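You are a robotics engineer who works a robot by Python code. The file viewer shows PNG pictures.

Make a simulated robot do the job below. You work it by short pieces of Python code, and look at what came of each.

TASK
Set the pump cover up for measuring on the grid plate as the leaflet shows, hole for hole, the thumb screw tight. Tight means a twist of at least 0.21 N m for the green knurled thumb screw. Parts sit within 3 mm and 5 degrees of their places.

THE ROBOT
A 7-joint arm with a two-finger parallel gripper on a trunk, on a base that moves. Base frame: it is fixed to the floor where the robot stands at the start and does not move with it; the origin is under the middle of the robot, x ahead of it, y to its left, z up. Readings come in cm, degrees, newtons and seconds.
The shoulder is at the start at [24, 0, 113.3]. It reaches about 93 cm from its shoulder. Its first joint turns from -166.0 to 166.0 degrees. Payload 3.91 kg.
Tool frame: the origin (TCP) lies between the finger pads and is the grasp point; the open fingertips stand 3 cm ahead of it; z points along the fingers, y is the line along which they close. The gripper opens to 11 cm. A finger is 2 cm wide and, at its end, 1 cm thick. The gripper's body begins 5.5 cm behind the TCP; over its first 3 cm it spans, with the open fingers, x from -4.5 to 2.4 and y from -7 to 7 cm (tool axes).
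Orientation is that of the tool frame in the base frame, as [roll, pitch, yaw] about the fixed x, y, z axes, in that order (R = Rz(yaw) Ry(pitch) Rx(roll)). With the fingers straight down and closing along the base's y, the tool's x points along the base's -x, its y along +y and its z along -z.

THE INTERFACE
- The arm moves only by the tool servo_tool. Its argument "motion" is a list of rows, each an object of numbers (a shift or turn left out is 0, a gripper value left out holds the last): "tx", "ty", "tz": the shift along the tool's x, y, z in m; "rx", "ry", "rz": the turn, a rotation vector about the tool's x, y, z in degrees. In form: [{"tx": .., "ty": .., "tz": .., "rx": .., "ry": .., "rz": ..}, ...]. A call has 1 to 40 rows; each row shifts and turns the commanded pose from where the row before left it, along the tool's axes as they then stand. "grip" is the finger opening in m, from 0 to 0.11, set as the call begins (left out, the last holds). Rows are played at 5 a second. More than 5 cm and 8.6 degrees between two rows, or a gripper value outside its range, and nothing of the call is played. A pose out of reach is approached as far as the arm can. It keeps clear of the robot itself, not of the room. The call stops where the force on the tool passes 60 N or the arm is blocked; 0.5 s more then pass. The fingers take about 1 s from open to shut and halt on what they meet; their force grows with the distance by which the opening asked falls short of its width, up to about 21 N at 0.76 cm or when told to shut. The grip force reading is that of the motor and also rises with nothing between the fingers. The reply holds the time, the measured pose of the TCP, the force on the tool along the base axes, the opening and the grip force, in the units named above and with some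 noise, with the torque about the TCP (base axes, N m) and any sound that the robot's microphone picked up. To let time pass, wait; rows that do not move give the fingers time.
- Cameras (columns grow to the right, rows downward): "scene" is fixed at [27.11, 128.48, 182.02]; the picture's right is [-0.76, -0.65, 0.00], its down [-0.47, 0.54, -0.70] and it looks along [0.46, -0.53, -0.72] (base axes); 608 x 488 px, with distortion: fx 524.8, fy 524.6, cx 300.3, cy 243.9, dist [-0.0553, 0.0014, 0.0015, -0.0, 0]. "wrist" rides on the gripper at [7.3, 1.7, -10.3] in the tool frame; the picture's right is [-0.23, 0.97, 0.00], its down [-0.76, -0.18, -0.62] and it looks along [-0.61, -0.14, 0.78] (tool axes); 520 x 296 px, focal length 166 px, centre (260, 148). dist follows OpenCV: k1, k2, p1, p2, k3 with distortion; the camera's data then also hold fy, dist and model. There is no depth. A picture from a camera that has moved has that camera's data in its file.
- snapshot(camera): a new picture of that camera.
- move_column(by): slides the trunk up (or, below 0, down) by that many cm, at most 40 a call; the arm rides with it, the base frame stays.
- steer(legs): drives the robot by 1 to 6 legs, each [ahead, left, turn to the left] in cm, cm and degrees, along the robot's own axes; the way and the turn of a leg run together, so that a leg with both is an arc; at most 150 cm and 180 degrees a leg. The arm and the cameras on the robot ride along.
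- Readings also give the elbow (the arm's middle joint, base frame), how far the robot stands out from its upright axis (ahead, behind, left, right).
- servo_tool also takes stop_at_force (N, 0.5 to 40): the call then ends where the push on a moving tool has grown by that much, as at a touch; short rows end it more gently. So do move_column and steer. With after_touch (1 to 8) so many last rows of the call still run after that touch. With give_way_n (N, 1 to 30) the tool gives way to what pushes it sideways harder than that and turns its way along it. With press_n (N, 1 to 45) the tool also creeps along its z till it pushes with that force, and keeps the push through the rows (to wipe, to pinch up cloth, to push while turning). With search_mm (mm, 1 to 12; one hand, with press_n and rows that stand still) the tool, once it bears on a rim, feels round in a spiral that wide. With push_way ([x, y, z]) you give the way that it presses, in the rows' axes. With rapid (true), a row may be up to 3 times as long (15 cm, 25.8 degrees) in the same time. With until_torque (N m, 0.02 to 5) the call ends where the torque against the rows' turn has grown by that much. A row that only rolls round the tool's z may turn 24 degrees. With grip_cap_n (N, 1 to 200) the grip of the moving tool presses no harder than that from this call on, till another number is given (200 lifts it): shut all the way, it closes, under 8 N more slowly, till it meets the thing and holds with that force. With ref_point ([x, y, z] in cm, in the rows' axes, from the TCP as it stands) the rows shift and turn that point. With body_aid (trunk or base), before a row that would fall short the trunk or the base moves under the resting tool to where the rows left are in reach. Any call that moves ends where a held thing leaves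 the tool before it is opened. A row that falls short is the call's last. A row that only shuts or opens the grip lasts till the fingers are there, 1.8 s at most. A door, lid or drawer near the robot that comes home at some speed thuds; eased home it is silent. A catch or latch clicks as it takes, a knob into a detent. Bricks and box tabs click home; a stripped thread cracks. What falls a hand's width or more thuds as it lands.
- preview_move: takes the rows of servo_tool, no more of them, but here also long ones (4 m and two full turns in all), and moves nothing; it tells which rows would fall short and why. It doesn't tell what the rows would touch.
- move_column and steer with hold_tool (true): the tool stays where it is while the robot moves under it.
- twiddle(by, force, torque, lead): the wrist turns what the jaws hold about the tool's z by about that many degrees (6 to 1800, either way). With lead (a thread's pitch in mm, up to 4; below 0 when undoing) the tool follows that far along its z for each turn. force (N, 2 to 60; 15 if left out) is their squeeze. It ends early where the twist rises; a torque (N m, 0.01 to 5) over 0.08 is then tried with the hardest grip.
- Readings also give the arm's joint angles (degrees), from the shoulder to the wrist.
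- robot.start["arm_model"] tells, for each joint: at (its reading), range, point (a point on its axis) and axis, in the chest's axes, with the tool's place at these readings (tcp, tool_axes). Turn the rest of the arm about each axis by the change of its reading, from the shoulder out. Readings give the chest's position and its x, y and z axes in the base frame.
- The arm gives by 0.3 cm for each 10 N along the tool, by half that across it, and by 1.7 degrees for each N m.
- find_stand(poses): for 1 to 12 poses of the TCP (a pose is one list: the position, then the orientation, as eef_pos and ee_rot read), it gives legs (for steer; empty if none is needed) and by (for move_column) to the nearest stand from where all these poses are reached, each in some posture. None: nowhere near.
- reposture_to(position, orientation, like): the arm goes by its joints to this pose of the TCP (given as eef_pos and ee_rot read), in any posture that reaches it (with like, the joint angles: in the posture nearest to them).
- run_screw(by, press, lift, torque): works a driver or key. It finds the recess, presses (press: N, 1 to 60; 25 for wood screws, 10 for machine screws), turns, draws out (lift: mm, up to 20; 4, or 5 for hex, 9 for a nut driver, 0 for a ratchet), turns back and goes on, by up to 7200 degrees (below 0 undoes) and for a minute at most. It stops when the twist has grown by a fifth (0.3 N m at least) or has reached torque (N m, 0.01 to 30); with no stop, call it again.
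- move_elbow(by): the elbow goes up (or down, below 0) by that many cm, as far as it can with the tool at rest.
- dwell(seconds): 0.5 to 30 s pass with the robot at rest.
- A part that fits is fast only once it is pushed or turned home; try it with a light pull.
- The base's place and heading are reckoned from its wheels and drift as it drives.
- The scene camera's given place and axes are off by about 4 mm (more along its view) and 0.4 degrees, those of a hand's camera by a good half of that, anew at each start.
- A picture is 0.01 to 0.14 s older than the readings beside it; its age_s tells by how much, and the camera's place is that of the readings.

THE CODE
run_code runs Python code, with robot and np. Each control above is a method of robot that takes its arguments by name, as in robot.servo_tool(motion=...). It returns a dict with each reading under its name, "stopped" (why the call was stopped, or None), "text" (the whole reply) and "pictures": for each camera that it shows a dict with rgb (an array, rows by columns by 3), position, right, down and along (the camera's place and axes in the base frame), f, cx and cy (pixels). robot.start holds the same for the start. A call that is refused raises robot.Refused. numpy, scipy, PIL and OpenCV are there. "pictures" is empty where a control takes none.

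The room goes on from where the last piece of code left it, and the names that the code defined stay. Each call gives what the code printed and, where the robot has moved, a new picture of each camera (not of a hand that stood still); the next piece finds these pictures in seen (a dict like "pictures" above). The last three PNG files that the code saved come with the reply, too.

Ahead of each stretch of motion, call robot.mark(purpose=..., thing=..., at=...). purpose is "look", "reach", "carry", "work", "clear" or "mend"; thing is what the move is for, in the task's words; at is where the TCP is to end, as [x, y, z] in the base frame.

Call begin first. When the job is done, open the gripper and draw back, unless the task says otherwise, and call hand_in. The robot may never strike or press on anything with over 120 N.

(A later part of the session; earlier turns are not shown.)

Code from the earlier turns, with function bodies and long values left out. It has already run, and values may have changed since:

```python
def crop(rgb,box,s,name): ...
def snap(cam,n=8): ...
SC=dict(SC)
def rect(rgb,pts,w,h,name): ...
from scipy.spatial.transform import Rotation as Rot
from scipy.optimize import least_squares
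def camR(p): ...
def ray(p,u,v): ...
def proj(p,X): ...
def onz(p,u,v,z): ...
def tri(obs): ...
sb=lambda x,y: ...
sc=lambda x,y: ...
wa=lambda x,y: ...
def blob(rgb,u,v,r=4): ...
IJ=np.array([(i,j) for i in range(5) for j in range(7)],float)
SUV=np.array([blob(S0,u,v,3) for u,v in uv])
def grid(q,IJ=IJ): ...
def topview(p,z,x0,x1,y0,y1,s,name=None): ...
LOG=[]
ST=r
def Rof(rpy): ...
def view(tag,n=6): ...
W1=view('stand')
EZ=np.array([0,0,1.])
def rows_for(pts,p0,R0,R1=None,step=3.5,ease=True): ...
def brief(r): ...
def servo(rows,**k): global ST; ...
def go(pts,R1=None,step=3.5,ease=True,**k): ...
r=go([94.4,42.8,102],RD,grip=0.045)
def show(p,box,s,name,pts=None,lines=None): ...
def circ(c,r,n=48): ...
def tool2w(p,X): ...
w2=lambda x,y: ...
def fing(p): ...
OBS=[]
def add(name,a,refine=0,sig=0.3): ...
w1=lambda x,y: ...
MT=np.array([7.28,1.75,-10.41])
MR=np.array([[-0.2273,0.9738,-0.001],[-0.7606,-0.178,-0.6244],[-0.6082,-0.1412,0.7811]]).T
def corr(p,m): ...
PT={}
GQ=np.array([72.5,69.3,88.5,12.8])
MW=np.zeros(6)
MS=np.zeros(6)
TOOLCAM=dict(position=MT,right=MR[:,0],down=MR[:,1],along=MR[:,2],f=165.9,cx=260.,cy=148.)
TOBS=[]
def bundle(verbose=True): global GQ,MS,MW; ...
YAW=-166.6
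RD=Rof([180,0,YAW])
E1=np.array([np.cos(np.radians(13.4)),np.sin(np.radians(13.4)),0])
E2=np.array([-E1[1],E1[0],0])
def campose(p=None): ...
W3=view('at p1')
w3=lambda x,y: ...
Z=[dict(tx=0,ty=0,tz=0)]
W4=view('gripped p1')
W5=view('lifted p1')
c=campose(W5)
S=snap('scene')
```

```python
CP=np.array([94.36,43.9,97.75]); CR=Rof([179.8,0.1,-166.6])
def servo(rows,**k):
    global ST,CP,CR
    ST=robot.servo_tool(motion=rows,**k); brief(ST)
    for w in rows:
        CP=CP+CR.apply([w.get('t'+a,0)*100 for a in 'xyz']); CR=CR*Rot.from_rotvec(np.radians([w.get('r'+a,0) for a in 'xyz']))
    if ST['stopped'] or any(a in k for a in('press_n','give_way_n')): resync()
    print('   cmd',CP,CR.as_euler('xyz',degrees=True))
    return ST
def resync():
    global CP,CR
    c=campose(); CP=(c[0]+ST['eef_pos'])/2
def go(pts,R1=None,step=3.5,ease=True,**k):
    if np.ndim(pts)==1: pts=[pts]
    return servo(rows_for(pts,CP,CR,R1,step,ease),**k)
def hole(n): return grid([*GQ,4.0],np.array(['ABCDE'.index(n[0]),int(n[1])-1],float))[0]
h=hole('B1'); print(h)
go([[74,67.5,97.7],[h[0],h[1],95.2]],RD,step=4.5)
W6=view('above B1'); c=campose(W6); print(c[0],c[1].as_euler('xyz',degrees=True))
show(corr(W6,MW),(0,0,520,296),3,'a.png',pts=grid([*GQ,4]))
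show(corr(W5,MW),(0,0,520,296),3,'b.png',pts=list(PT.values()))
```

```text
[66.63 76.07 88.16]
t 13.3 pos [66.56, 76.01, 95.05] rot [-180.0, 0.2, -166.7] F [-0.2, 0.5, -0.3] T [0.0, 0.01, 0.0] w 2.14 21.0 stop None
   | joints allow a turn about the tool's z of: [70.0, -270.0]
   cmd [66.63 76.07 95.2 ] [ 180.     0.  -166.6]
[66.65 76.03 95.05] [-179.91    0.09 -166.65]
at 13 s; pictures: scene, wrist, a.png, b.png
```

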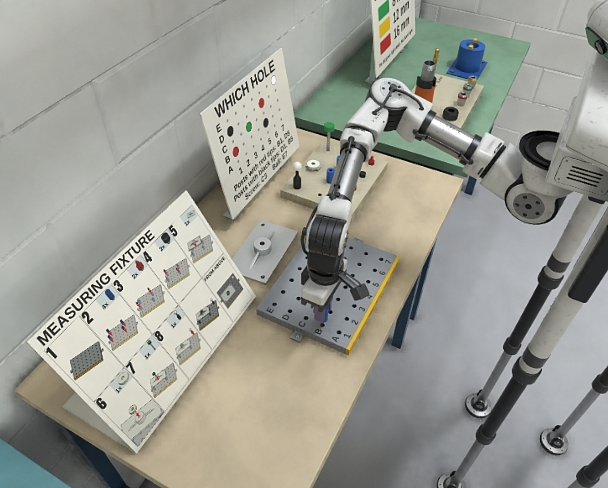

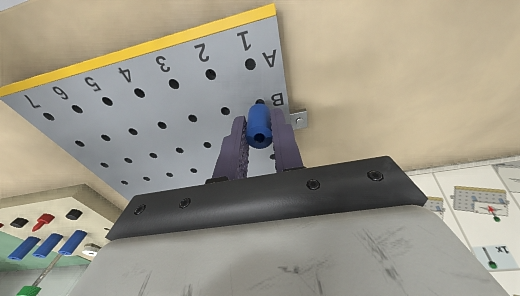

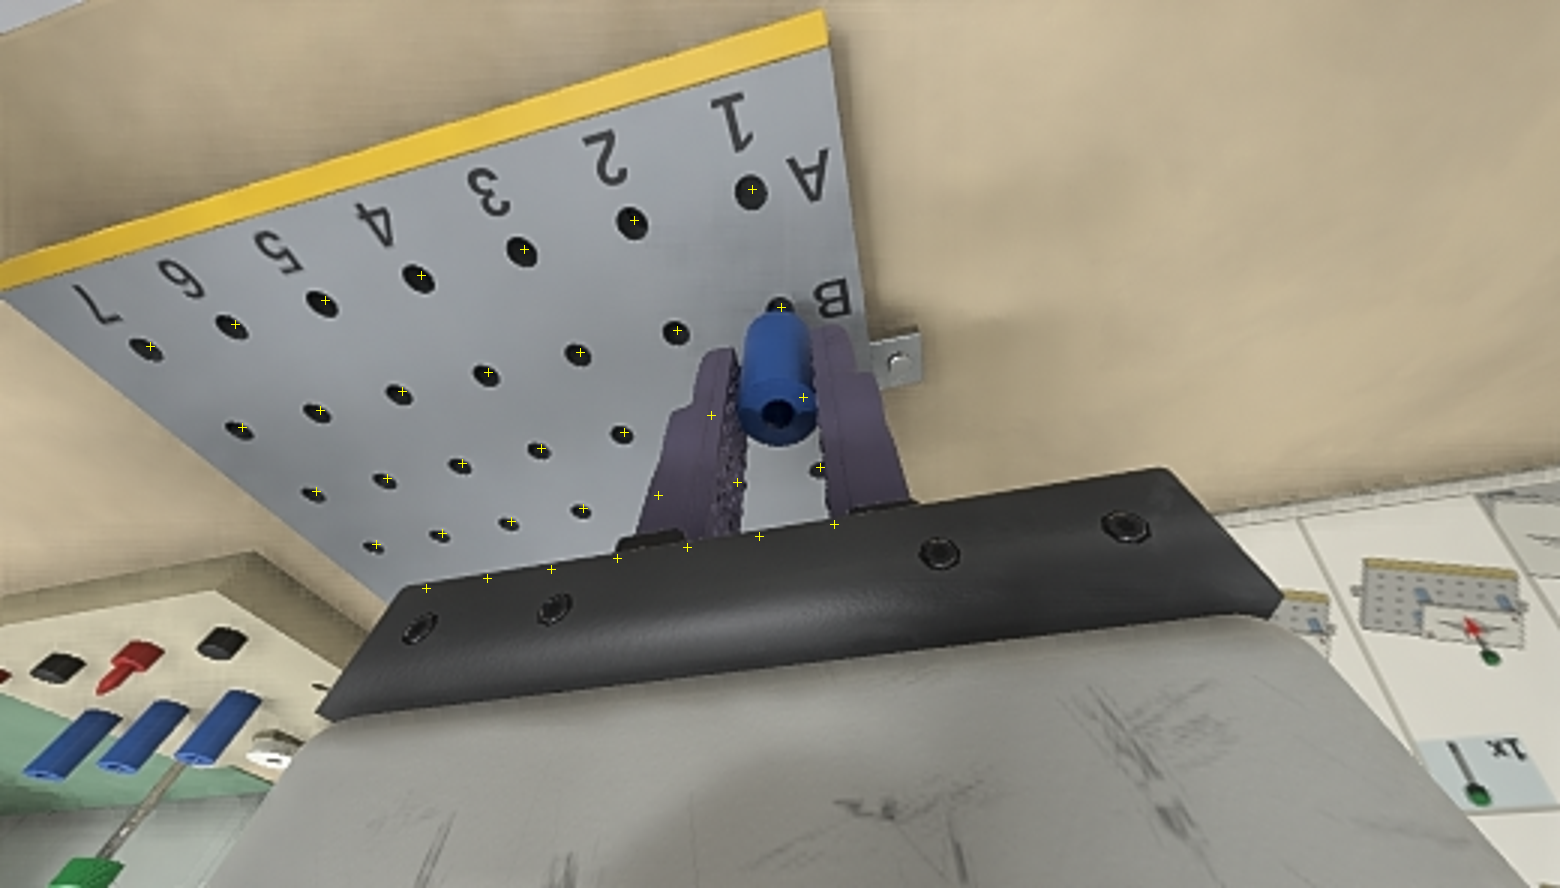

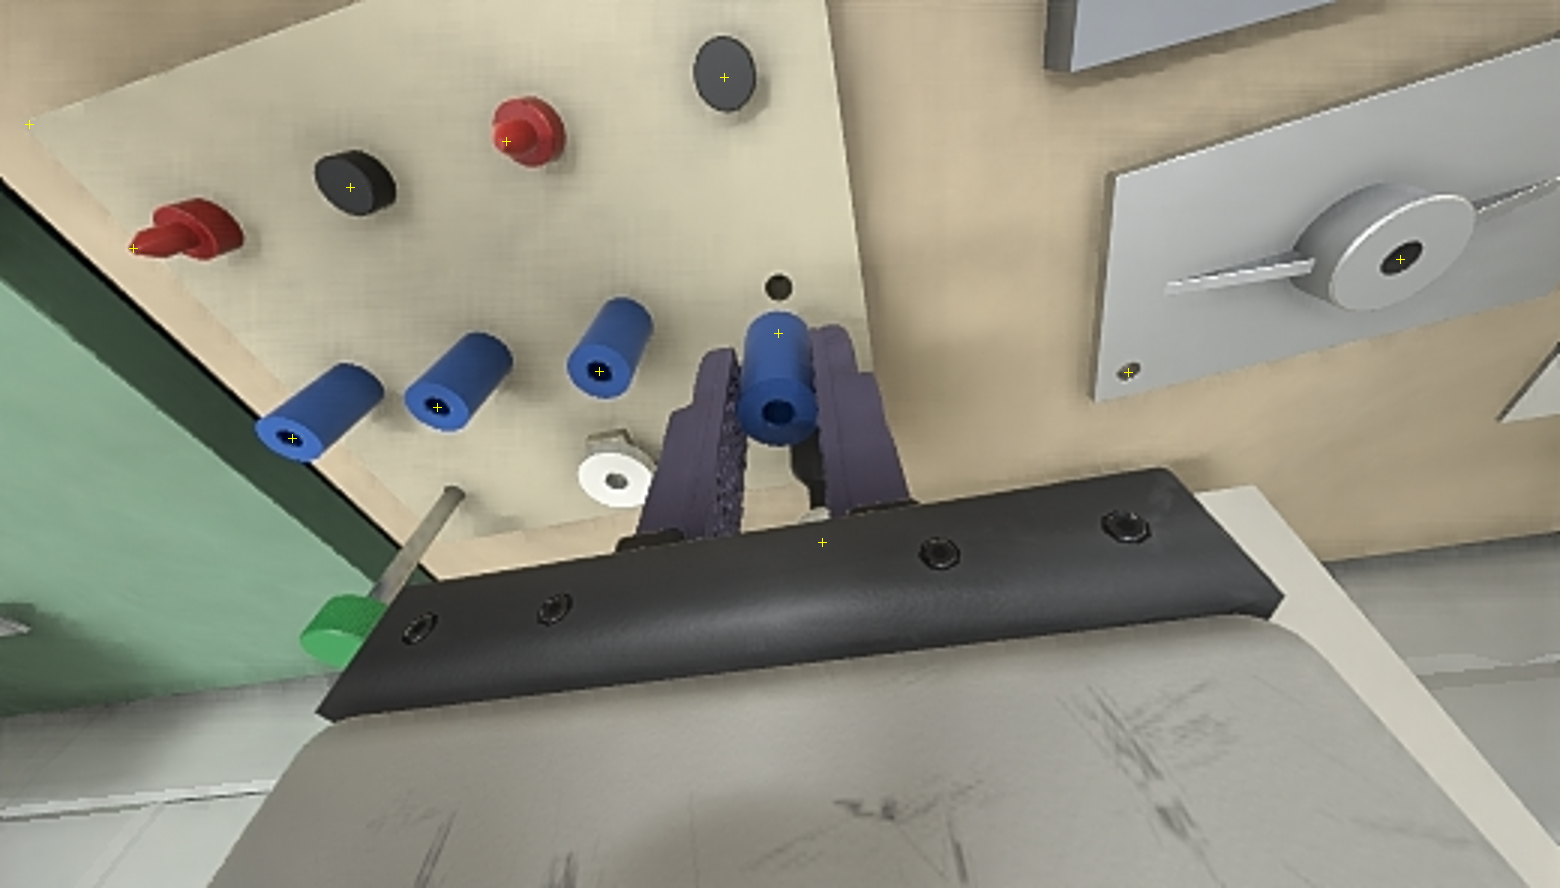

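```python
import inspect
from scipy.ndimage import map_coordinates, label
def holeblob(p,X,rad=0.45,q=None):
    # centroid of a dark disc, measured in the rectified plane; returns pixel, area ratio
    q=q or corr(p,MW); X=np.array(X,float)
    for it in range(3):
        g=np.linspace(-1,1,41)*rad*1.9; xx,yy=np.meshgrid(g,g); uv=proj(q,X+np.c_[xx.ravel(),yy.ravel(),0*xx.ravel()])
        if uv.min()<0 or uv[:,0].max()>p['rgb'].shape[1]-1 or uv[:,1].max()>p['rgb'].shape[0]-1: return None
        I=map_coordinates(p['rgb'].mean(2),[uv[:,1],uv[:,0]],order=1).reshape(xx.shape); rr=np.hypot(xx,yy)
        ring=I[(rr>rad*1.5)&(rr<rad*1.9)]; bg=np.median(ring); lo=np.percentile(I[rr<rad],20)
        if bg-lo<15: return None
        w=np.clip(((bg-I)/(bg-lo)-.3)/.4,0,1)*(rr<rad*1.7); X=X+[(w*xx).sum()/w.sum(),(w*yy).sum()/w.sum(),0]
    ar=w.sum()*(g[1]-g[0])**2/(np.pi*rad**2)
    if np.ptp(np.percentile(ring,[2,98]))>0.35*(bg-lo) or not .55<ar<1.4: return None
    return proj(q,X)[0],ar
def gridobs(p):
    out=[]
    for ij,X in zip(IJ,grid([*GQ,4])):
        b=holeblob(p,X)
        if b is not None: out.append((tuple(ij),b[0],b[1]))
    return out
def pnp(p,X,uv,sig=0.2):
    f=least_squares(lambda d:np.r_[((proj(corr(p,MW+d),X)-uv)/sig).ravel(),d/np.array([.07]*3+[.1]*3)],np.zeros(6),loss='soft_l1')
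    print('pnp n',len(X),'rms',(np.std(f.fun[:-6])*sig).round(2),f.x); return corr(p,MW+f.x)
def gridcam(p,addobs=True):
    o=gridobs(p)
    if addobs and not any(b[0] is p and not isinstance(b[1],str) for b in OBS):
        for ij,uv,a in o: add(ij,(p,*uv),sig=0.15)
    return pnp(p,grid([*GQ,4],np.array([a[0] for a in o])),np.array([a[1] for a in o]))
def toolpose(q):
    T=corr(TOOLCAM,MW); R=Rot.from_matrix(camR(q)@camR(T).T); return q['position']-R.apply(T['position']),R
def bundle(verbose=True):
    global GQ,MW,MS
    names=sorted({o[1] for o in OBS if isinstance(o[1],str)})
    pics=list({id(o[0]):o[0] for o in OBS}.values()); wp=[p for p in pics if 'dist' not in p]
    for n in names:
        if n not in PT:
            o=[o for o in OBS if o[1]==n][0]; PT[n]=onz(o[0],o[2],o[3],90)
    x0=np.r_[GQ,MW,MS,np.concatenate([PT[n] for n in names]),np.zeros(6*len(wp))]; k0=16+3*len(names)
    grp=[[o for o in OBS if o[0] is p] for p in pics]; A=[np.array([o[2:] for o in g]) for g in grp]
    IX=[[35+names.index(o[1]) if isinstance(o[1],str) else int(o[1][0]*7+o[1][1]) for o in g] for g in grp]
    def res(x):
        XP=x[16:k0].reshape(-1,3); P=dict(zip(names,XP)); XA=np.r_[grid([*x[:4],4.0]),XP]; out=[]; d={id(p):x[k0+6*i:k0+6*i+6] for i,p in enumerate(wp)}
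        for p,a,ix in zip(pics,A,IX):
            q=corr(p,x[10:16] if 'dist' in p else x[4:10]+d[id(p)])
            out.append(((proj(q,XA[ix])-a[:,:2])/a[:,2:]).ravel())
        for X,u,v,s in TOBS: out.append((proj(corr(TOOLCAM,x[4:10]),X)[0]-[u,v])/s)
        out+= [x[4:10]/0.25, x[10:16]/2, x[k0:]/np.tile([.06]*3+[.08]*3,len(wp))]
        out.append(np.array([P['p%d'%i][2]-P['p1'][2] for i in(2,3,4)]+[P['k1'][2]-P['k2'][2],P['r1'][2]-P['r2'][2],P['chD5'][2]-P['chB1'][2]])/0.01)
        return np.concatenate(out)
    f=least_squares(res,x0,loss='soft_l1'); x=f.x; GQ,MW,MS=x[:4],x[4:10],x[10:16]
    PT.update(zip(names,x[16:k0].reshape(-1,3)))
    for i,p in enumerate(wp): p['d']=x[k0+6*i:k0+6*i+6]
    print('rms',np.std(f.fun).round(2),'grid',GQ,'MW',MW,'MS',MS)
    if verbose:
        for n in names: print(n,PT[n],(np.array([E1,E2])@PT[n]))
        for p in wp: t=toolpose(corr(p,MW+p['d'])); print(p['tag'],p['d'],t[0],p['eef'],t[1].as_euler('xyz',degrees=True))
w5=lambda x,y:(W5,x/3-.5,y/3-.5); w6=lambda x,y:(W6,x/3-.5,y/3-.5)
add('p2',w5(599,370));add('p3',w5(437,406));add('p4',w5(290,438));add('k1',w5(725,74));add('k2',w5(346,185),sig=.5);add('r1',w5(501,139),sig=.5);add('r2',w5(133,248),sig=.5);add('chD5',w5(1128,371));add('boss',w5(1401,258));add('h1',w5(779,287));add('washer',w5(616,481));add('washer',sb(741,741));add('washer',w6(273,759),sig=.6);add('screwbase',w5(454,495),sig=.6);add('screwbase',w3(402,566),sig=.8);add('screwbase',sb(828,661),sig=.5)
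add('tc2',w6(218,591),sig=.5);add('r1',w6(99,692),sig=.6);add('p2',w6(196,759),sig=.6);add('p3',w6(119,768),sig=.6);add('p4',w6(44,776),sig=.6)
print([round(a[2],2) for a in gridobs(W6)])
q=gridcam(W6); bundle()
q=gridcam(W6); t,R=toolpose(q); print('hole in tool',R.inv().apply(hole('B1')-t))
T=corr(TOOLCAM,MW)
for z in (.3,.4,.5): print(onz(T,200+475/8-.5,70+539/8-.5,z))
```

```text
[np.float64(1.26), np.float64(1.23), np.float64(1.21), np.float64(1.21), np.float64(1.19), np.float64(1.18), np.float64(1.19), np.float64(1.2), np.float64(1.16), np.float64(1.17), np.float64(1.16), np.float64(1.18), np.float64(1.16), np.float64(1.16), np.float64(1.11), np.float64(1.14), np.float64(1.18), np.float64(1.13), np.float64(1.15), np.float64(1.13), np.float64(1.13), np.float64(1.08)]
pnp n 22 rms 0.06 [ 0.03 -0.1   0.04  0.08  0.11  0.05]
rms 0.48 grid [72.38 69.17 88.24 13.3 ] MW [-0.01  0.    0.02 -0.05 -0.03  0.05] MS [ 0.2   0.11 -0.76 -0.34 -0.31 -0.43]
ball [101.05  45.47  96.15] [108.83  20.81]
boss [93.07 67.53 89.02] [106.18  44.13]
chB1 [86.77 73.93 86.79] [101.54  51.81]
chD5 [99.32 61.11 86.79] [110.77  36.43]
h1 [93.99 43.87 89.71] [101.59  20.89]
k1 [87.52 42.26 89.96] [94.94 20.82]
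k2 [90.5  29.6  89.96] [94.89  7.82]
p1 [94.35 43.84 92.75] [101.94  20.78]
p2 [95.83 37.51 92.75] [101.91  14.28]
p3 [97.37 31.13 92.75] [101.93   7.72]
p4 [98.86 24.79 92.75] [101.92   1.21]
r1 [88.98 36.   91.7 ] [94.9 14.4]
r2 [91.98 23.19 91.7 ] [94.85  1.24]
screwbase [105.73  26.41  88.89] [108.97   1.19]
tc1 [88.93 19.18 88.71] [90.95 -1.95]
tc2 [83.02 44.48 88.71] [91.07 24.02]
washer [103.43  35.92  90.29] [108.94  10.97]
stand [ 0.01  0.01 -0.02 -0.   -0.03  0.01] [ 76.34   9.58 118.33] [ 76.35   9.61 118.3 ] [ 179.96   -0.03 -166.66]
above p1 [-0.04 -0.01 -0.01  0.02 -0.04 -0.09] [ 94.57  42.88 102.02] [ 94.59  42.87 102.01] [-179.76   -0.22 -167.13]
at p1 [ 0.1  -0.    0.02 -0.03  0.03  0.02] [94.32 43.91 93.11] [94.43 43.98 93.15] [ 179.8     0.09 -166.6 ]
lifted p1 [-0.05  0.04  0.02 -0.01  0.01 -0.  ] [94.34 43.88 97.77] [94.36 43.86 97.94] [ 179.87    0.2  -166.58]
above B1 [ 0.02 -0.04 -0.01  0.01  0.03  0.04] [66.61 76.05 95.03] [66.56 76.01 95.05] [-179.96    0.09 -166.66]
pnp n 22 rms 0.06 [ 0.01 -0.03 -0.01  0.02  0.04  0.04]
hole in tool [-0.02 -0.02  6.8 ]
[ 0.03 -0.04  0.3 ]
[-0.03 -0.05  0.4 ]
[-0.1  -0.07  0.5 ]
at 13 s; pictures: none, as the robot has not moved
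```

```python
OBS[:]=[o for o in OBS if o[1]!='h1']; PT.pop('h1')
robot.mark(purpose='work',thing='first blue post, pressed into B1',at=[66.6,76.05,92.6])
servo([dict(tz=.004)]*3+[dict(tz=.002)]*9,stop_at_force=8)
def state(tag,n):
    p=view(tag); q=gridcam(p,False); t,R=toolpose(q); print('tcp',t,'hole in tool',R.inv().apply(hole(n)-t)); return p,q,t,R
p,q,t,R=state('in B1','B1')
show(q,(200,70,320,170),8,'a.png',lines=[circ(hole('B1'),1.1),circ(hole('B1')+4*EZ,1.1),circ(hole('B1')+4*EZ,.42)])
```

```text
t 16.3 pos [66.54, 76.14, 92.62] rot [179.9, 0.2, -166.7] F [0.3, -0.3, -0.1] T [0.02, -0.01, -0.01] w 2.14 21.3 stop stopped in row 12: the force on the tool changed by as much as was asked; the commanded pose now lies on the row's line, as far along as the tool got
   | joints allow a turn about the tool's z of: [70.0, -270.0]
   | stopped in row 12: the force on the tool changed by as much as was asked; the commanded pose now lies on the row's line, as far along as the tool got
   cmd [66.54 76.12 92.59] [ 180.     0.  -166.6]
pnp n 19 rms 0.06 [-0.02  0.04  0.02 -0.08  0.03  0.04]
tcp [66.59 76.08 92.59] hole in tool [-0.03 -0.06  4.35]
at 16 s; pictures: scene, wrist, a.png
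```

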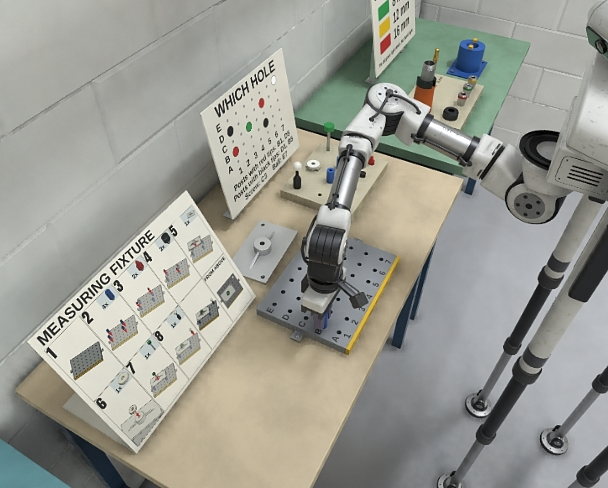

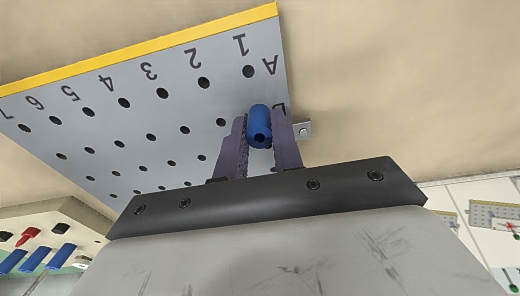

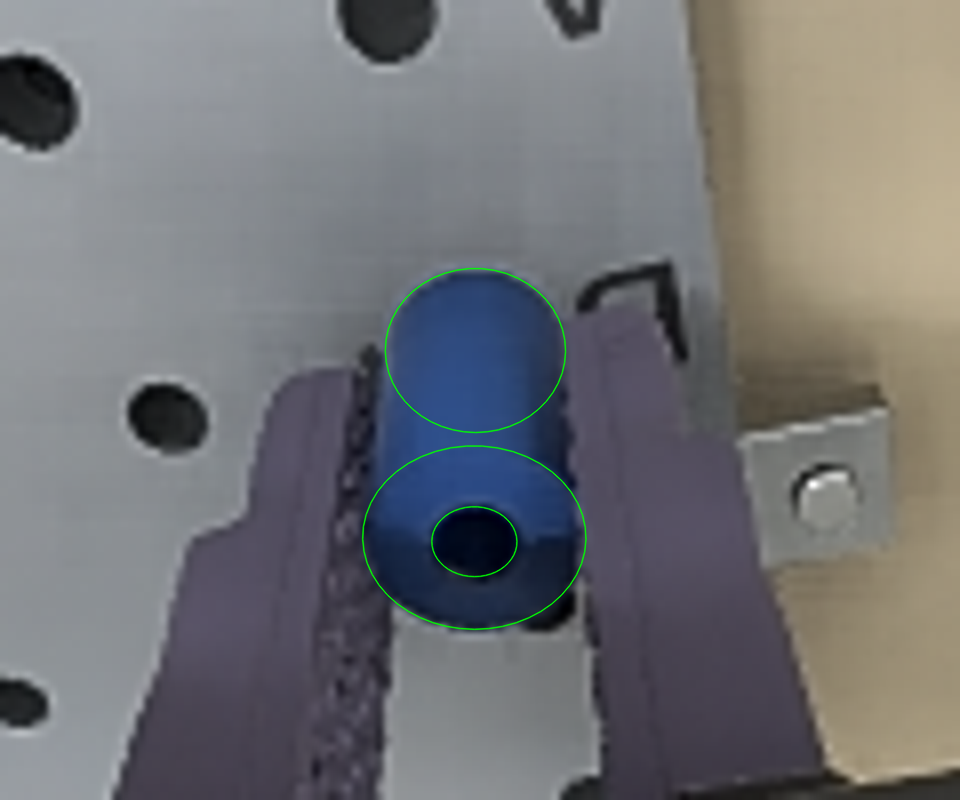

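```python
servo([dict(tz=.003),dict(tz=.003)]+Z*3)
p,q,t,R=state('press B1','B1'); print(blob(p['rgb'],259,137,7))
servo([dict(tz=-.004),dict(tz=-.003)]+Z*3)
p,q,t,R=state('pull B1','B1'); print(blob(p['rgb'],259,137,7), blob(LOG[-3]['rgb'],259,137,7))
show(q,(200,70,320,170),8,'a.png',lines=[circ(hole('B1'),1.1),circ(hole('B1')+4*EZ,1.1),circ(hole('B1')+4*EZ,.42)])
```

```text
t 17.4 pos [66.53, 76.14, 92.61] rot [179.9, 0.3, -166.7] F [2.3, -1.0, 14.5] T [-0.07, -0.04, -0.02] w 2.14 20.8 stop None
   | mean force: [0.8, -1.37, 14.25]
   | joints allow a turn about the tool's z of: [70.0, -270.0]
   cmd [66.54 76.12 91.99] [ 180.     0.  -166.6]
pnp n 19 rms 0.07 [-0.02  0.04  0.02 -0.07  0.02  0.04]
tcp [66.58 76.07 92.58] hole in tool [-0.04 -0.06  4.34]
(np.float64(259.21497349242844), np.float64(137.74844836205833))
t 18.5 pos [66.58, 76.11, 92.74] rot [-180.0, 0.2, -166.7] F [0.0, 0.7, 0.0] T [0.0, 0.03, 0.0] w 2.14 20.9 stop None
   | mean force: [0.11, 0.28, -0.85]
   | joints allow a turn about the tool's z of: [70.0, -270.0]
   cmd [66.54 76.12 92.69] [ 180.     0.  -166.6]
pnp n 19 rms 0.07 [-0.01  0.05 -0.02 -0.02  0.02 -0.07]
tcp [66.58 76.07 92.69] hole in tool [-0.05 -0.05  4.45]
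(np.float64(259.2446945815205), np.float64(137.7413046707145)) (np.float64(259.2206726031786), np.float64(137.7127532236711))
at 19 s; pictures: scene, wrist, a.png
```

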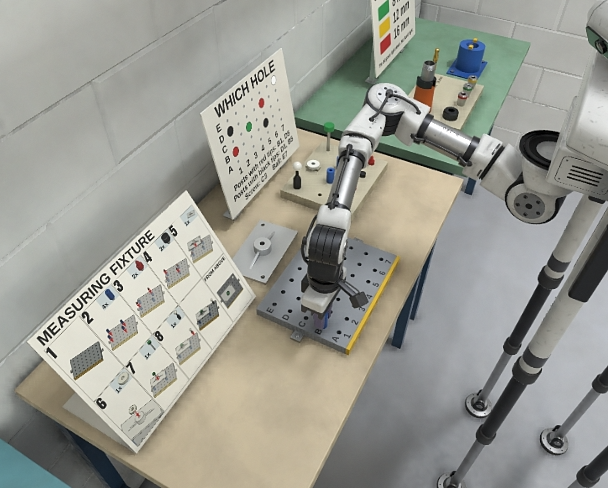

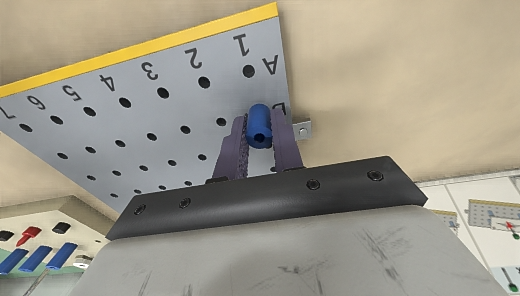

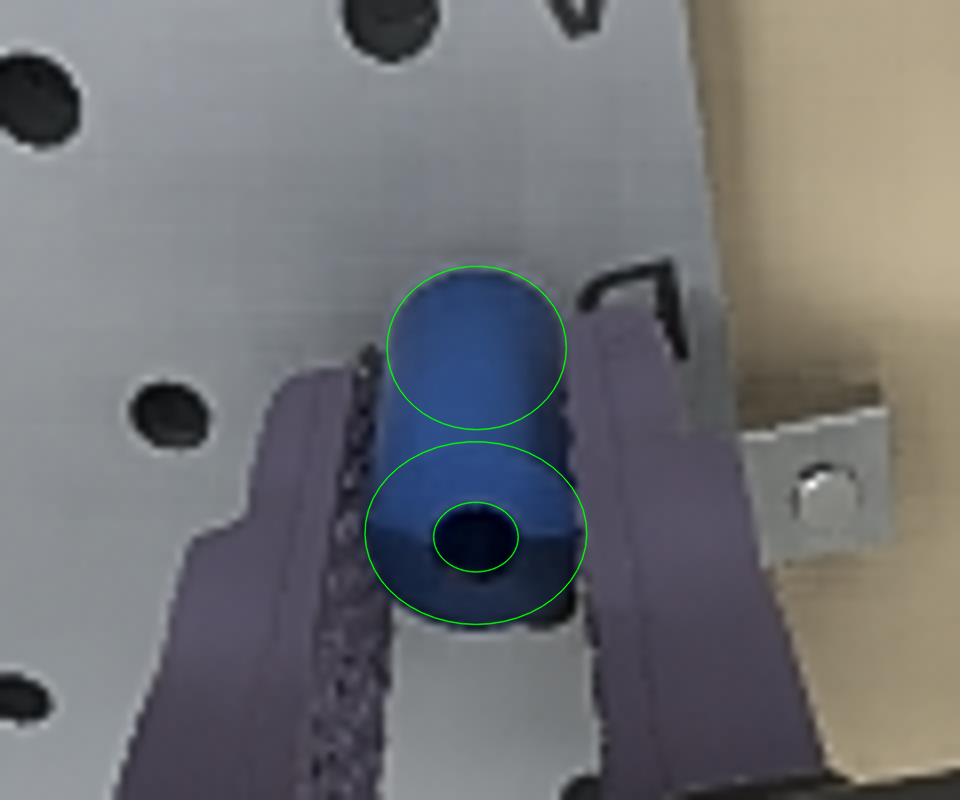

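```python
servo([dict(tz=.004),dict(tz=.004),dict(tz=.004)]+Z*3)
p,q,t,R=state('press B1','B1'); print(blob(p['rgb'],259,137,7))
```

```text
t 19.8 pos [66.56, 76.12, 92.18] rot [179.9, 0.3, -166.7] F [0.7, -1.3, 14.4] T [-0.06, 0.0, 0.01] w 2.16 21.1 stop None
   | mean force: [0.07, -0.63, 15.09]
   | joints allow a turn about the tool's z of: [70.0, -270.0]
   cmd [66.54 76.12 91.49] [ 180.     0.  -166.6]
pnp n 19 rms 0.07 [-0.05  0.09  0.02  0.08  0.04 -0.05]
tcp [66.57 76.08 92.12] hole in tool [-0.04 -0.07  3.88]
(np.float64(259.562381246241), np.float64(141.04258467366054))
at 20 s; pictures: scene, wrist
```

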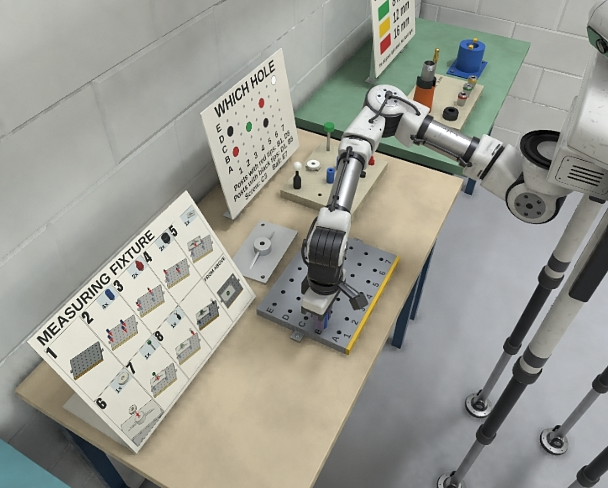

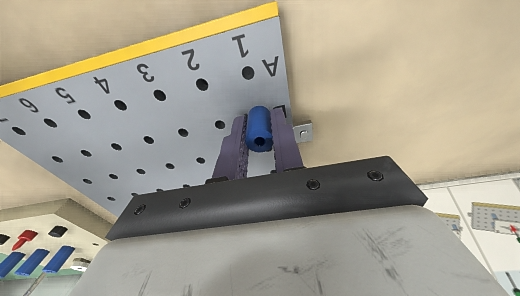

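```python
pp=p
show(q,(200,70,320,170),8,'a.png',lines=[circ(hole('B1'),1.1),circ(hole('B1')+4*EZ,1.1),circ(hole('B1')+4*EZ,.42)])
servo([dict(tz=-.004),dict(tz=-.0035)]+Z*5)
p,q,t,R=state('pull B1','B1'); print(blob(p['rgb'],259,141,7), blob(pp['rgb'],259,141,7))
show(q,(200,70,320,170),8,'b.png',lines=[circ(hole('B1'),1.1),circ(hole('B1')+4*EZ,1.1),circ(hole('B1')+4*EZ,.42)])
S=snap('scene'); show(corr(S,MS),(295,290,350,340),16,'c.png',lines=[circ(hole('B1'),1.1)])
```

```text
t 21.3 pos [66.58, 76.2, 92.18] rot [179.9, 0.2, -166.7] F [-0.3, -0.2, -0.2] T [0.01, 0.0, -0.01] w 2.14 20.9 stop None
   | mean force: [-0.5, 0.5, -0.58]
   | joints allow a turn about the tool's z of: [70.0, -270.0]
   cmd [66.54 76.12 92.24] [ 180.     0.  -166.6]
pnp n 19 rms 0.07 [-0.08  0.04  0.01  0.01  0.09 -0.05]
tcp [66.59 76.07 92.21] hole in tool [-0.04 -0.05  3.97]
(np.float64(259.7236568717645), np.float64(141.005477959521)) (np.float64(259.69544036640116), np.float64(141.00611140361306))
at 21 s; pictures: scene, wrist, a.png, b.png, c.png
```

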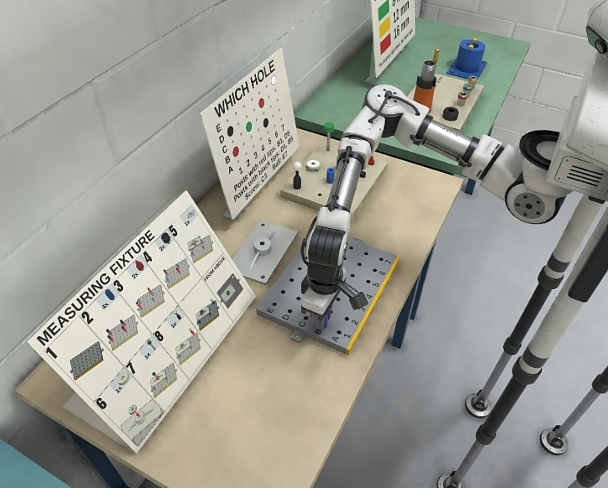

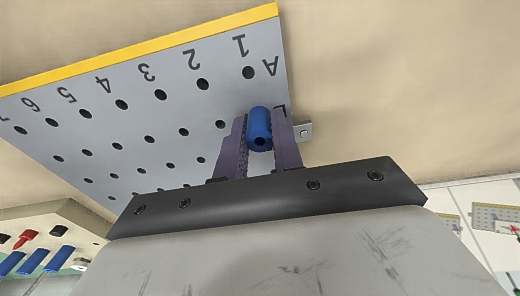

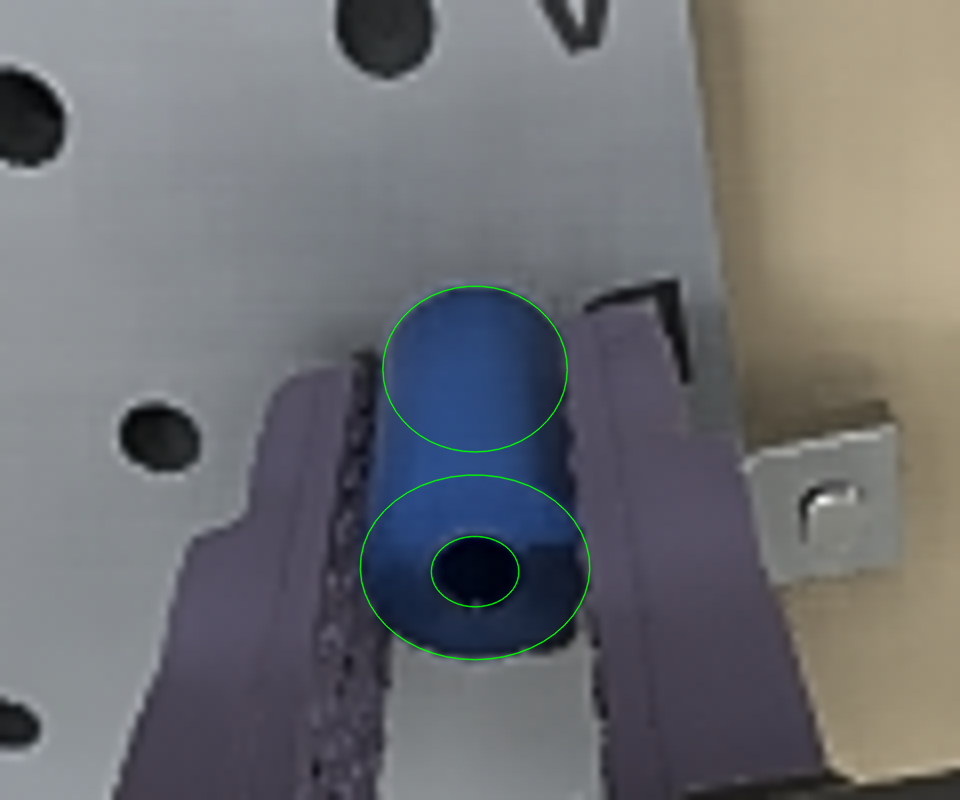

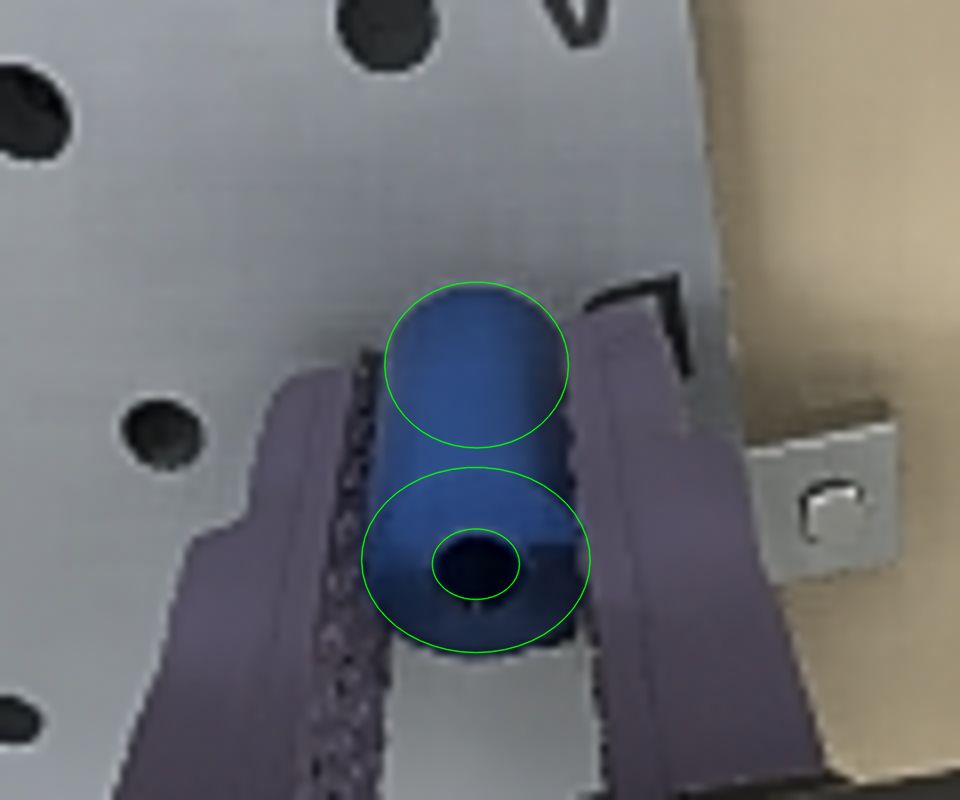

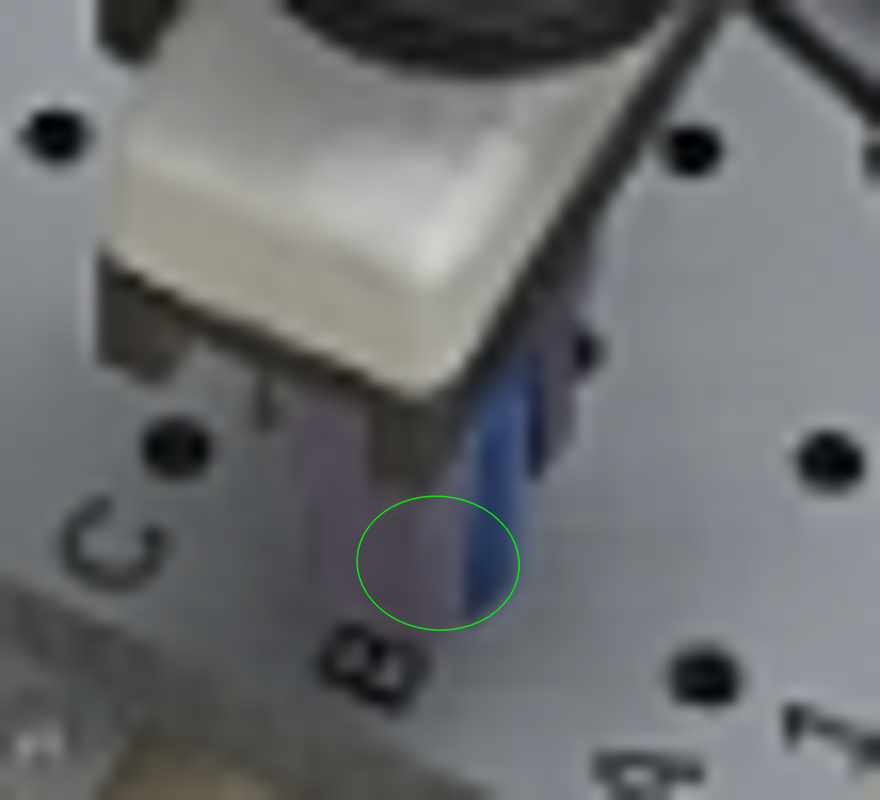

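```python
servo([dict(tz=.004)]+Z)
robot.mark(purpose='clear',thing='first blue post',at=[66.6,76.1,98])
servo([dict(tz=-.002)]+Z*2,grip=0.042)
p,q,t,R=state('released B1','B1'); CP=t.copy(); CR=R
robot.mark(purpose='reach',thing='second blue post',at=[95.83,37.51,93.0])
a=PT['p2']
go([[CP[0],CP[1],96.5],[CP[0]+1,CP[1]-1.3,98.5],[a[0]-3,a[1]+3,99.5],[a[0],a[1],97.5]],RD,step=4.5)
W7=view('above p2'); show(corr(W7,MW),(0,0,520,296),3,'a.png',pts=list(PT.values()))
```

```text
t 21.9 pos [66.56, 76.06, 92.09] rot [179.9, 0.3, -166.7] F [2.1, 1.2, 8.0] T [0.06, -0.05, 0.02] w 2.14 20.7 stop None
   | joints allow a turn about the tool's z of: [70.0, -270.0]
   cmd [66.54 76.12 91.84] [ 180.     0.  -166.6]
t 22.6 pos [66.55, 76.03, 91.94] rot [-179.9, -0.1, -166.7] F [0.5, 0.1, 0.2] T [-0.03, -0.01, 0.05] w 4.22 0.0 stop None
   | mean force: [0.01, -0.1, 0.64]
   | joints allow a turn about the tool's z of: [70.0, -270.0]
   cmd [66.54 76.12 92.04] [ 180.     0.  -166.6]
pnp n 17 rms 0.08 [-0.05  0.07 -0.08 -0.06 -0.01 -0.02]
tcp [66.59 76.06 92.01] hole in tool [-0.05 -0.03  3.77]
t 26.6 pos [95.66, 37.61, 97.53] rot [-179.9, 0.4, -166.7] F [-0.5, 0.1, -0.1] T [0.01, 0.01, 0.0] w 4.22 0.1 stop None
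   | joints allow a turn about the tool's z of: [140.0, -210.0]
   cmd [95.83 37.51 97.5 ] [ 180.     0.  -166.6]
at 27 s; pictures: scene, wrist, a.png
```

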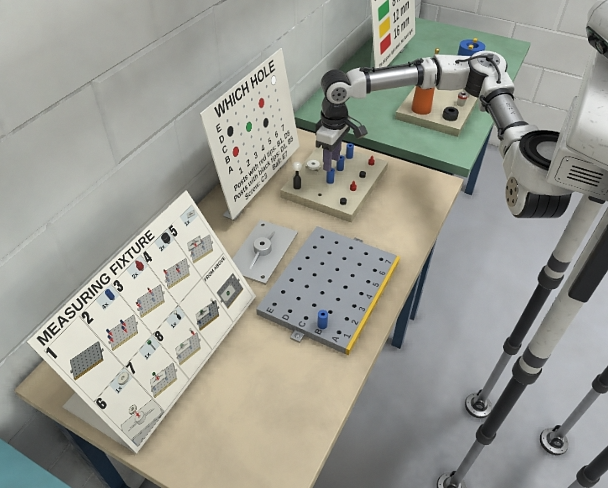

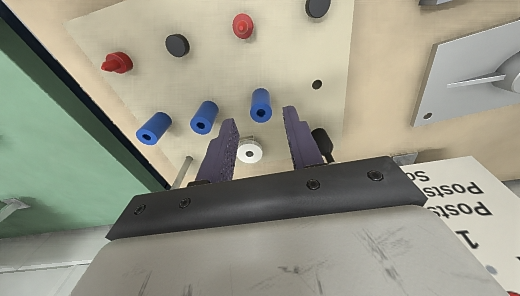

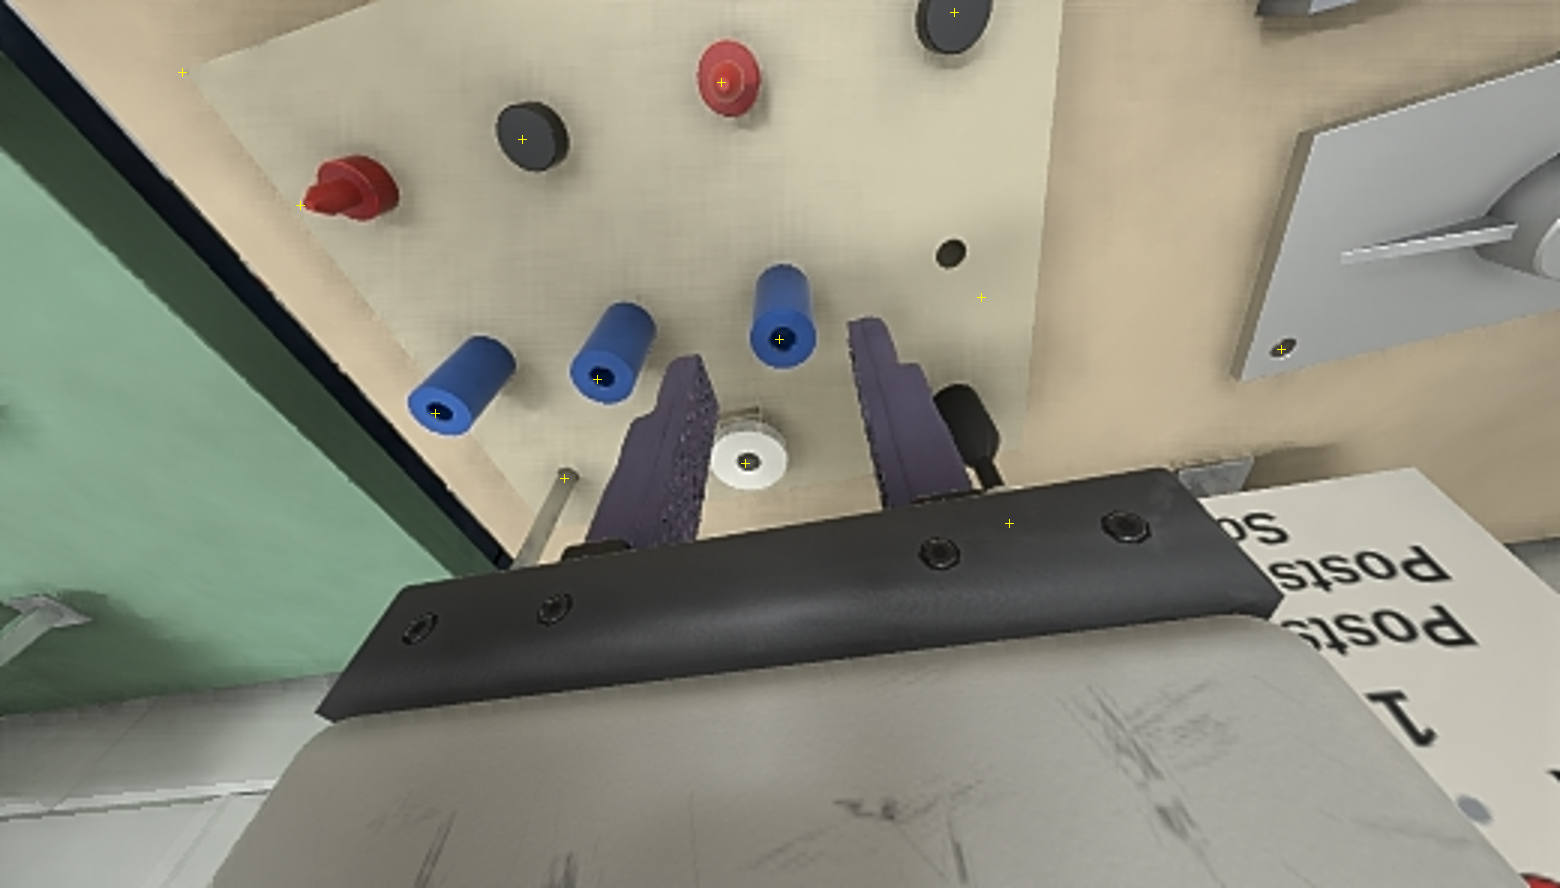

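```python
def at(p,s=3,o=(0,0)): return lambda x,y:(p,o[0]+x/s-.5,o[1]+y/s-.5)
w=at(W7)
add('p2',w(783,339));add('p3',w(602,377));add('p4',w(440,411));add('k2',w(528,136),sig=.5);add('r1',w(725,81),sig=.5);add('r2',w(309,202),sig=.5);add('chD5',w(1283,348));add('washer',w(749,461));add('screwbase',w(568,476),sig=.6);add('tc1',w(190,66),sig=.5)
add('h1',w(951,253));add('h1',w5(779,287))
OBS[:]=[o for o in OBS if not(o[1] in('r1','r2') and (o[0] is SC or o[0] is W6 or o[0] is W1))]
bundle()
print(R.as_euler('xyz',degrees=True))
show(W7,(215,115,285,185),12,'a.png')
show(snap('scene'),(295,290,350,340),16,'c.png')
```

```text
rms 0.51 grid [72.36 69.19 88.22 13.33] MW [-0.01  0.01  0.02 -0.05 -0.01  0.02] MS [ 0.25  0.1  -0.78 -0.35 -0.34 -0.45]
ball [101.05  45.5   96.13] [108.84  20.84]
boss [93.06 67.56 89.  ] [106.19  44.16]
chB1 [86.76 73.96 86.77] [101.54  51.84]
chD5 [99.31 61.14 86.77] [110.78  36.46]
h1 [94.37 43.89 88.69] [101.97  20.83]
k1 [87.53 42.29 89.97] [94.94 20.85]
k2 [90.49 29.66 89.97] [94.9   7.89]
p1 [94.35 43.87 92.74] [101.95  20.81]
p2 [95.84 37.54 92.74] [101.93  14.31]
p3 [97.37 31.17 92.74] [101.95   7.76]
p4 [98.87 24.84 92.74] [101.93   1.25]
r1 [88.99 36.02 91.68] [94.92 14.41]
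r2 [91.97 23.27 91.68] [94.86  1.32]
screwbase [105.69  26.48  88.89] [108.95   1.27]
tc1 [88.88 19.25 88.66] [90.92 -1.87]
tc2 [83.02 44.5  88.69] [91.07 24.05]
washer [103.37  35.99  90.32] [108.9   11.06]
stand [ 0.02  0.   -0.01 -0.   -0.04  0.01] [ 76.35   9.59 118.32] [ 76.35   9.61 118.3 ] [ 179.96   -0.03 -166.66]
above p1 [-0.02 -0.02  0.    0.03 -0.03 -0.05] [ 94.57  42.9  102.  ] [ 94.59  42.87 102.01] [-179.78   -0.22 -167.15]
at p1 [ 0.13 -0.01  0.03 -0.01  0.03  0.03] [94.31 43.93 93.09] [94.43 43.98 93.15] [ 179.79    0.08 -166.6 ]
lifted p1 [-0.03  0.03  0.04 -0.    0.02  0.01] [94.34 43.91 97.75] [94.36 43.86 97.94] [ 179.85    0.2  -166.58]
above B1 [ 0.03 -0.06 -0.01  0.01  0.03  0.05] [66.59 76.06 95.02] [66.56 76.01 95.05] [-179.96    0.09 -166.67]
above p2 [-0.09  0.07 -0.05 -0.03 -0.02 -0.05] [95.72 37.45 97.52] [95.66 37.61 97.53] [-179.83    0.36 -166.64]
[-179.92   -0.18 -166.67]
at 27 s; pictures: a.png, c.png
```

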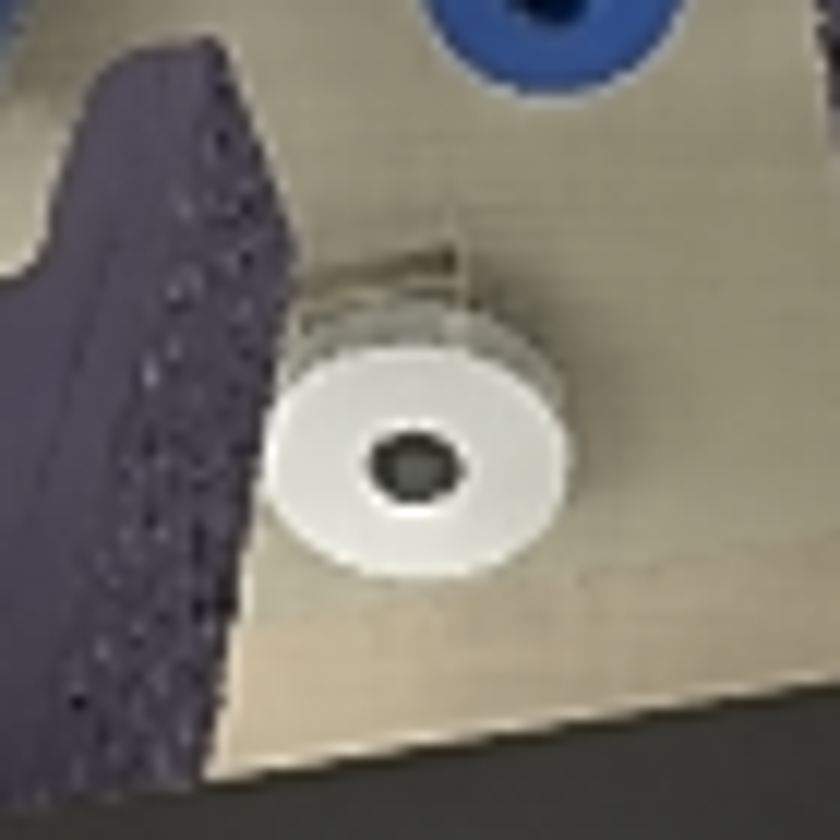

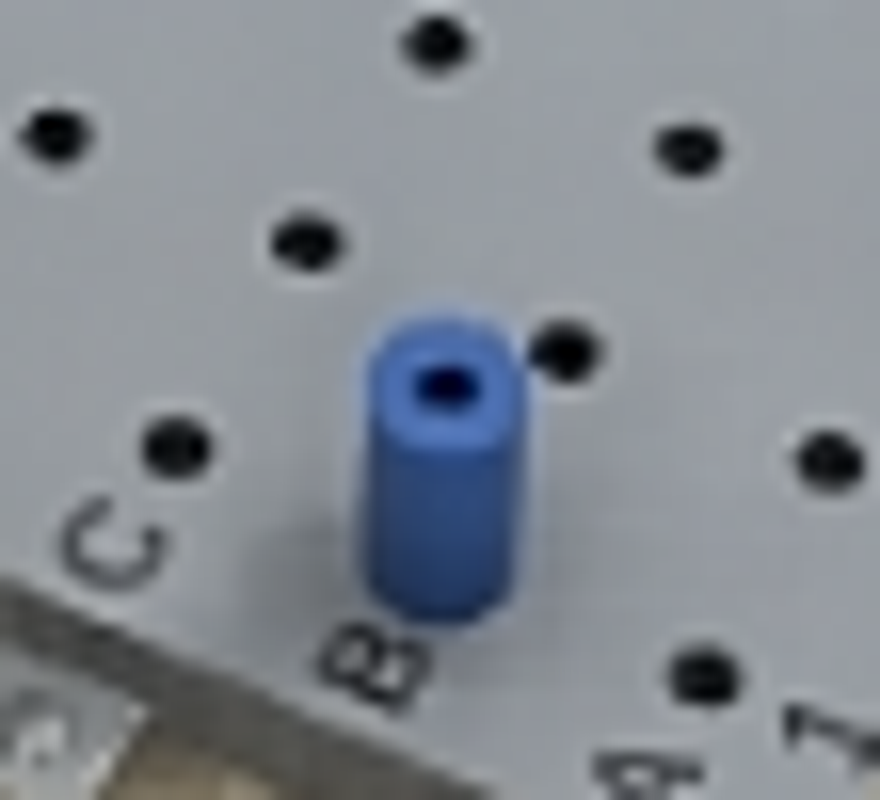

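```python
CP=np.array([95.72,37.45,97.52]); CR=Rof([-179.9,0.3,-166.62])
T=corr(TOOLCAM,MW)
def xyz(a,z): return np.array([a[0],a[1],z])
def arch(a,b,ztop,za,zb,n=5,r=5):
    # straight up to za, rounded over at ztop, straight down from zb
    a=np.array(a,float);b=np.array(b,float);d=(b-a)*[1,1,0];L=np.linalg.norm(d);d/=L;r=min(r,L/2);P=[]
    for t in np.linspace(0,np.pi/2,n): P.append(xyz(a,za)+d*r*(1-np.cos(t))+EZ*(ztop-za)*np.sin(t))
    for t in np.linspace(np.pi/2,0,n): P.append(xyz(b,zb)-d*r*(1-np.cos(t))+EZ*(ztop-zb)*np.sin(t))
    if abs(zb-b[2])>1e-6: P.append(b)
    return P
def heldpost(p,z=0.38):
    q=dict(T); q['rgb']=p['rgb']; u,v=blob(p['rgb'][:,:,2:],259,137,7); X=onz(T,u,v,z); print('post in tool',X,(round(u,2),round(v,2))); return X
print(heldpost(W6))
def fetch_post(n,hn,name):
    a=PT[n]; h=hole(hn)
    if np.linalg.norm(CP-xyz(a,93.1))>.05: go([xyz(a,96.3),xyz(a,93.1)],RD,step=2.5)
    servo(Z,grip=0.0); p=view('gripped '+n); heldpost(p)
    assert 2.0<ST['grip_width']<2.3
    robot.mark(purpose='carry',thing=name+' to hole '+hn,at=list(map(float,xyz(h,92.6))))
    go(arch(CP,xyz(h,94.8),100,97.5,98),RD,step=4.5)
    p,q,t,R=state('above '+hn,hn); X=heldpost(p)
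    show(q,(0,0,520,296),3,'a.png',pts=grid([*GQ,4])); return p,q,t,R,X
p,q,t,R,X=fetch_post('p2','D1','second blue post')
```

```text
post in tool [-0.11 -0.03  0.38] (np.float64(259.34), np.float64(137.62))
[-0.11 -0.03  0.38]
t 27.6 pos [95.8, 37.84, 93.17] rot [179.9, -0.2, -166.7] F [0.1, 0.5, -0.6] T [0.0, -0.03, 0.03] w 4.22 0.0 stop None
   | joints allow a turn about the tool's z of: [140.0, -210.0]
   cmd [95.84 37.54 93.1 ] [ 180.     0.  -166.6]
t 28.5 pos [95.8, 37.71, 93.3] rot [179.9, -0.2, -166.7] F [0.8, 0.3, 0.7] T [0.02, -0.02, -0.01] w 2.18 21.2 stop None
   | mean force: [0.02, 0.23, 0.17]
   | joints allow a turn about the tool's z of: [140.0, -210.0]
   cmd [95.84 37.54 93.1 ] [ 180.     0.  -166.6]
post in tool [-0.03 -0.07  0.38] (np.float64(258.59), np.float64(136.96))
t 32.4 pos [74.56, 78.0, 94.98] rot [180.0, -0.2, -166.7] F [0.4, 0.5, -0.3] T [0.01, 0.01, -0.01] w 2.14 21.1 stop None
   | joints allow a turn about the tool's z of: [90.0, -260.0]
   cmd [74.41 77.89 94.8 ] [ 180.     0.  -166.6]
pnp n 23 rms 0.06 [ 0.18 -0.03 -0.02  0.06  0.03  0.04]
tcp [74.43 77.99 94.95] hole in tool [ 0.01 -0.11  6.73]
post in tool [-0.11 -0.06  0.38] (np.float64(259.02), np.float64(137.72))
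at 32 s; pictures: scene, wrist, a.png
```

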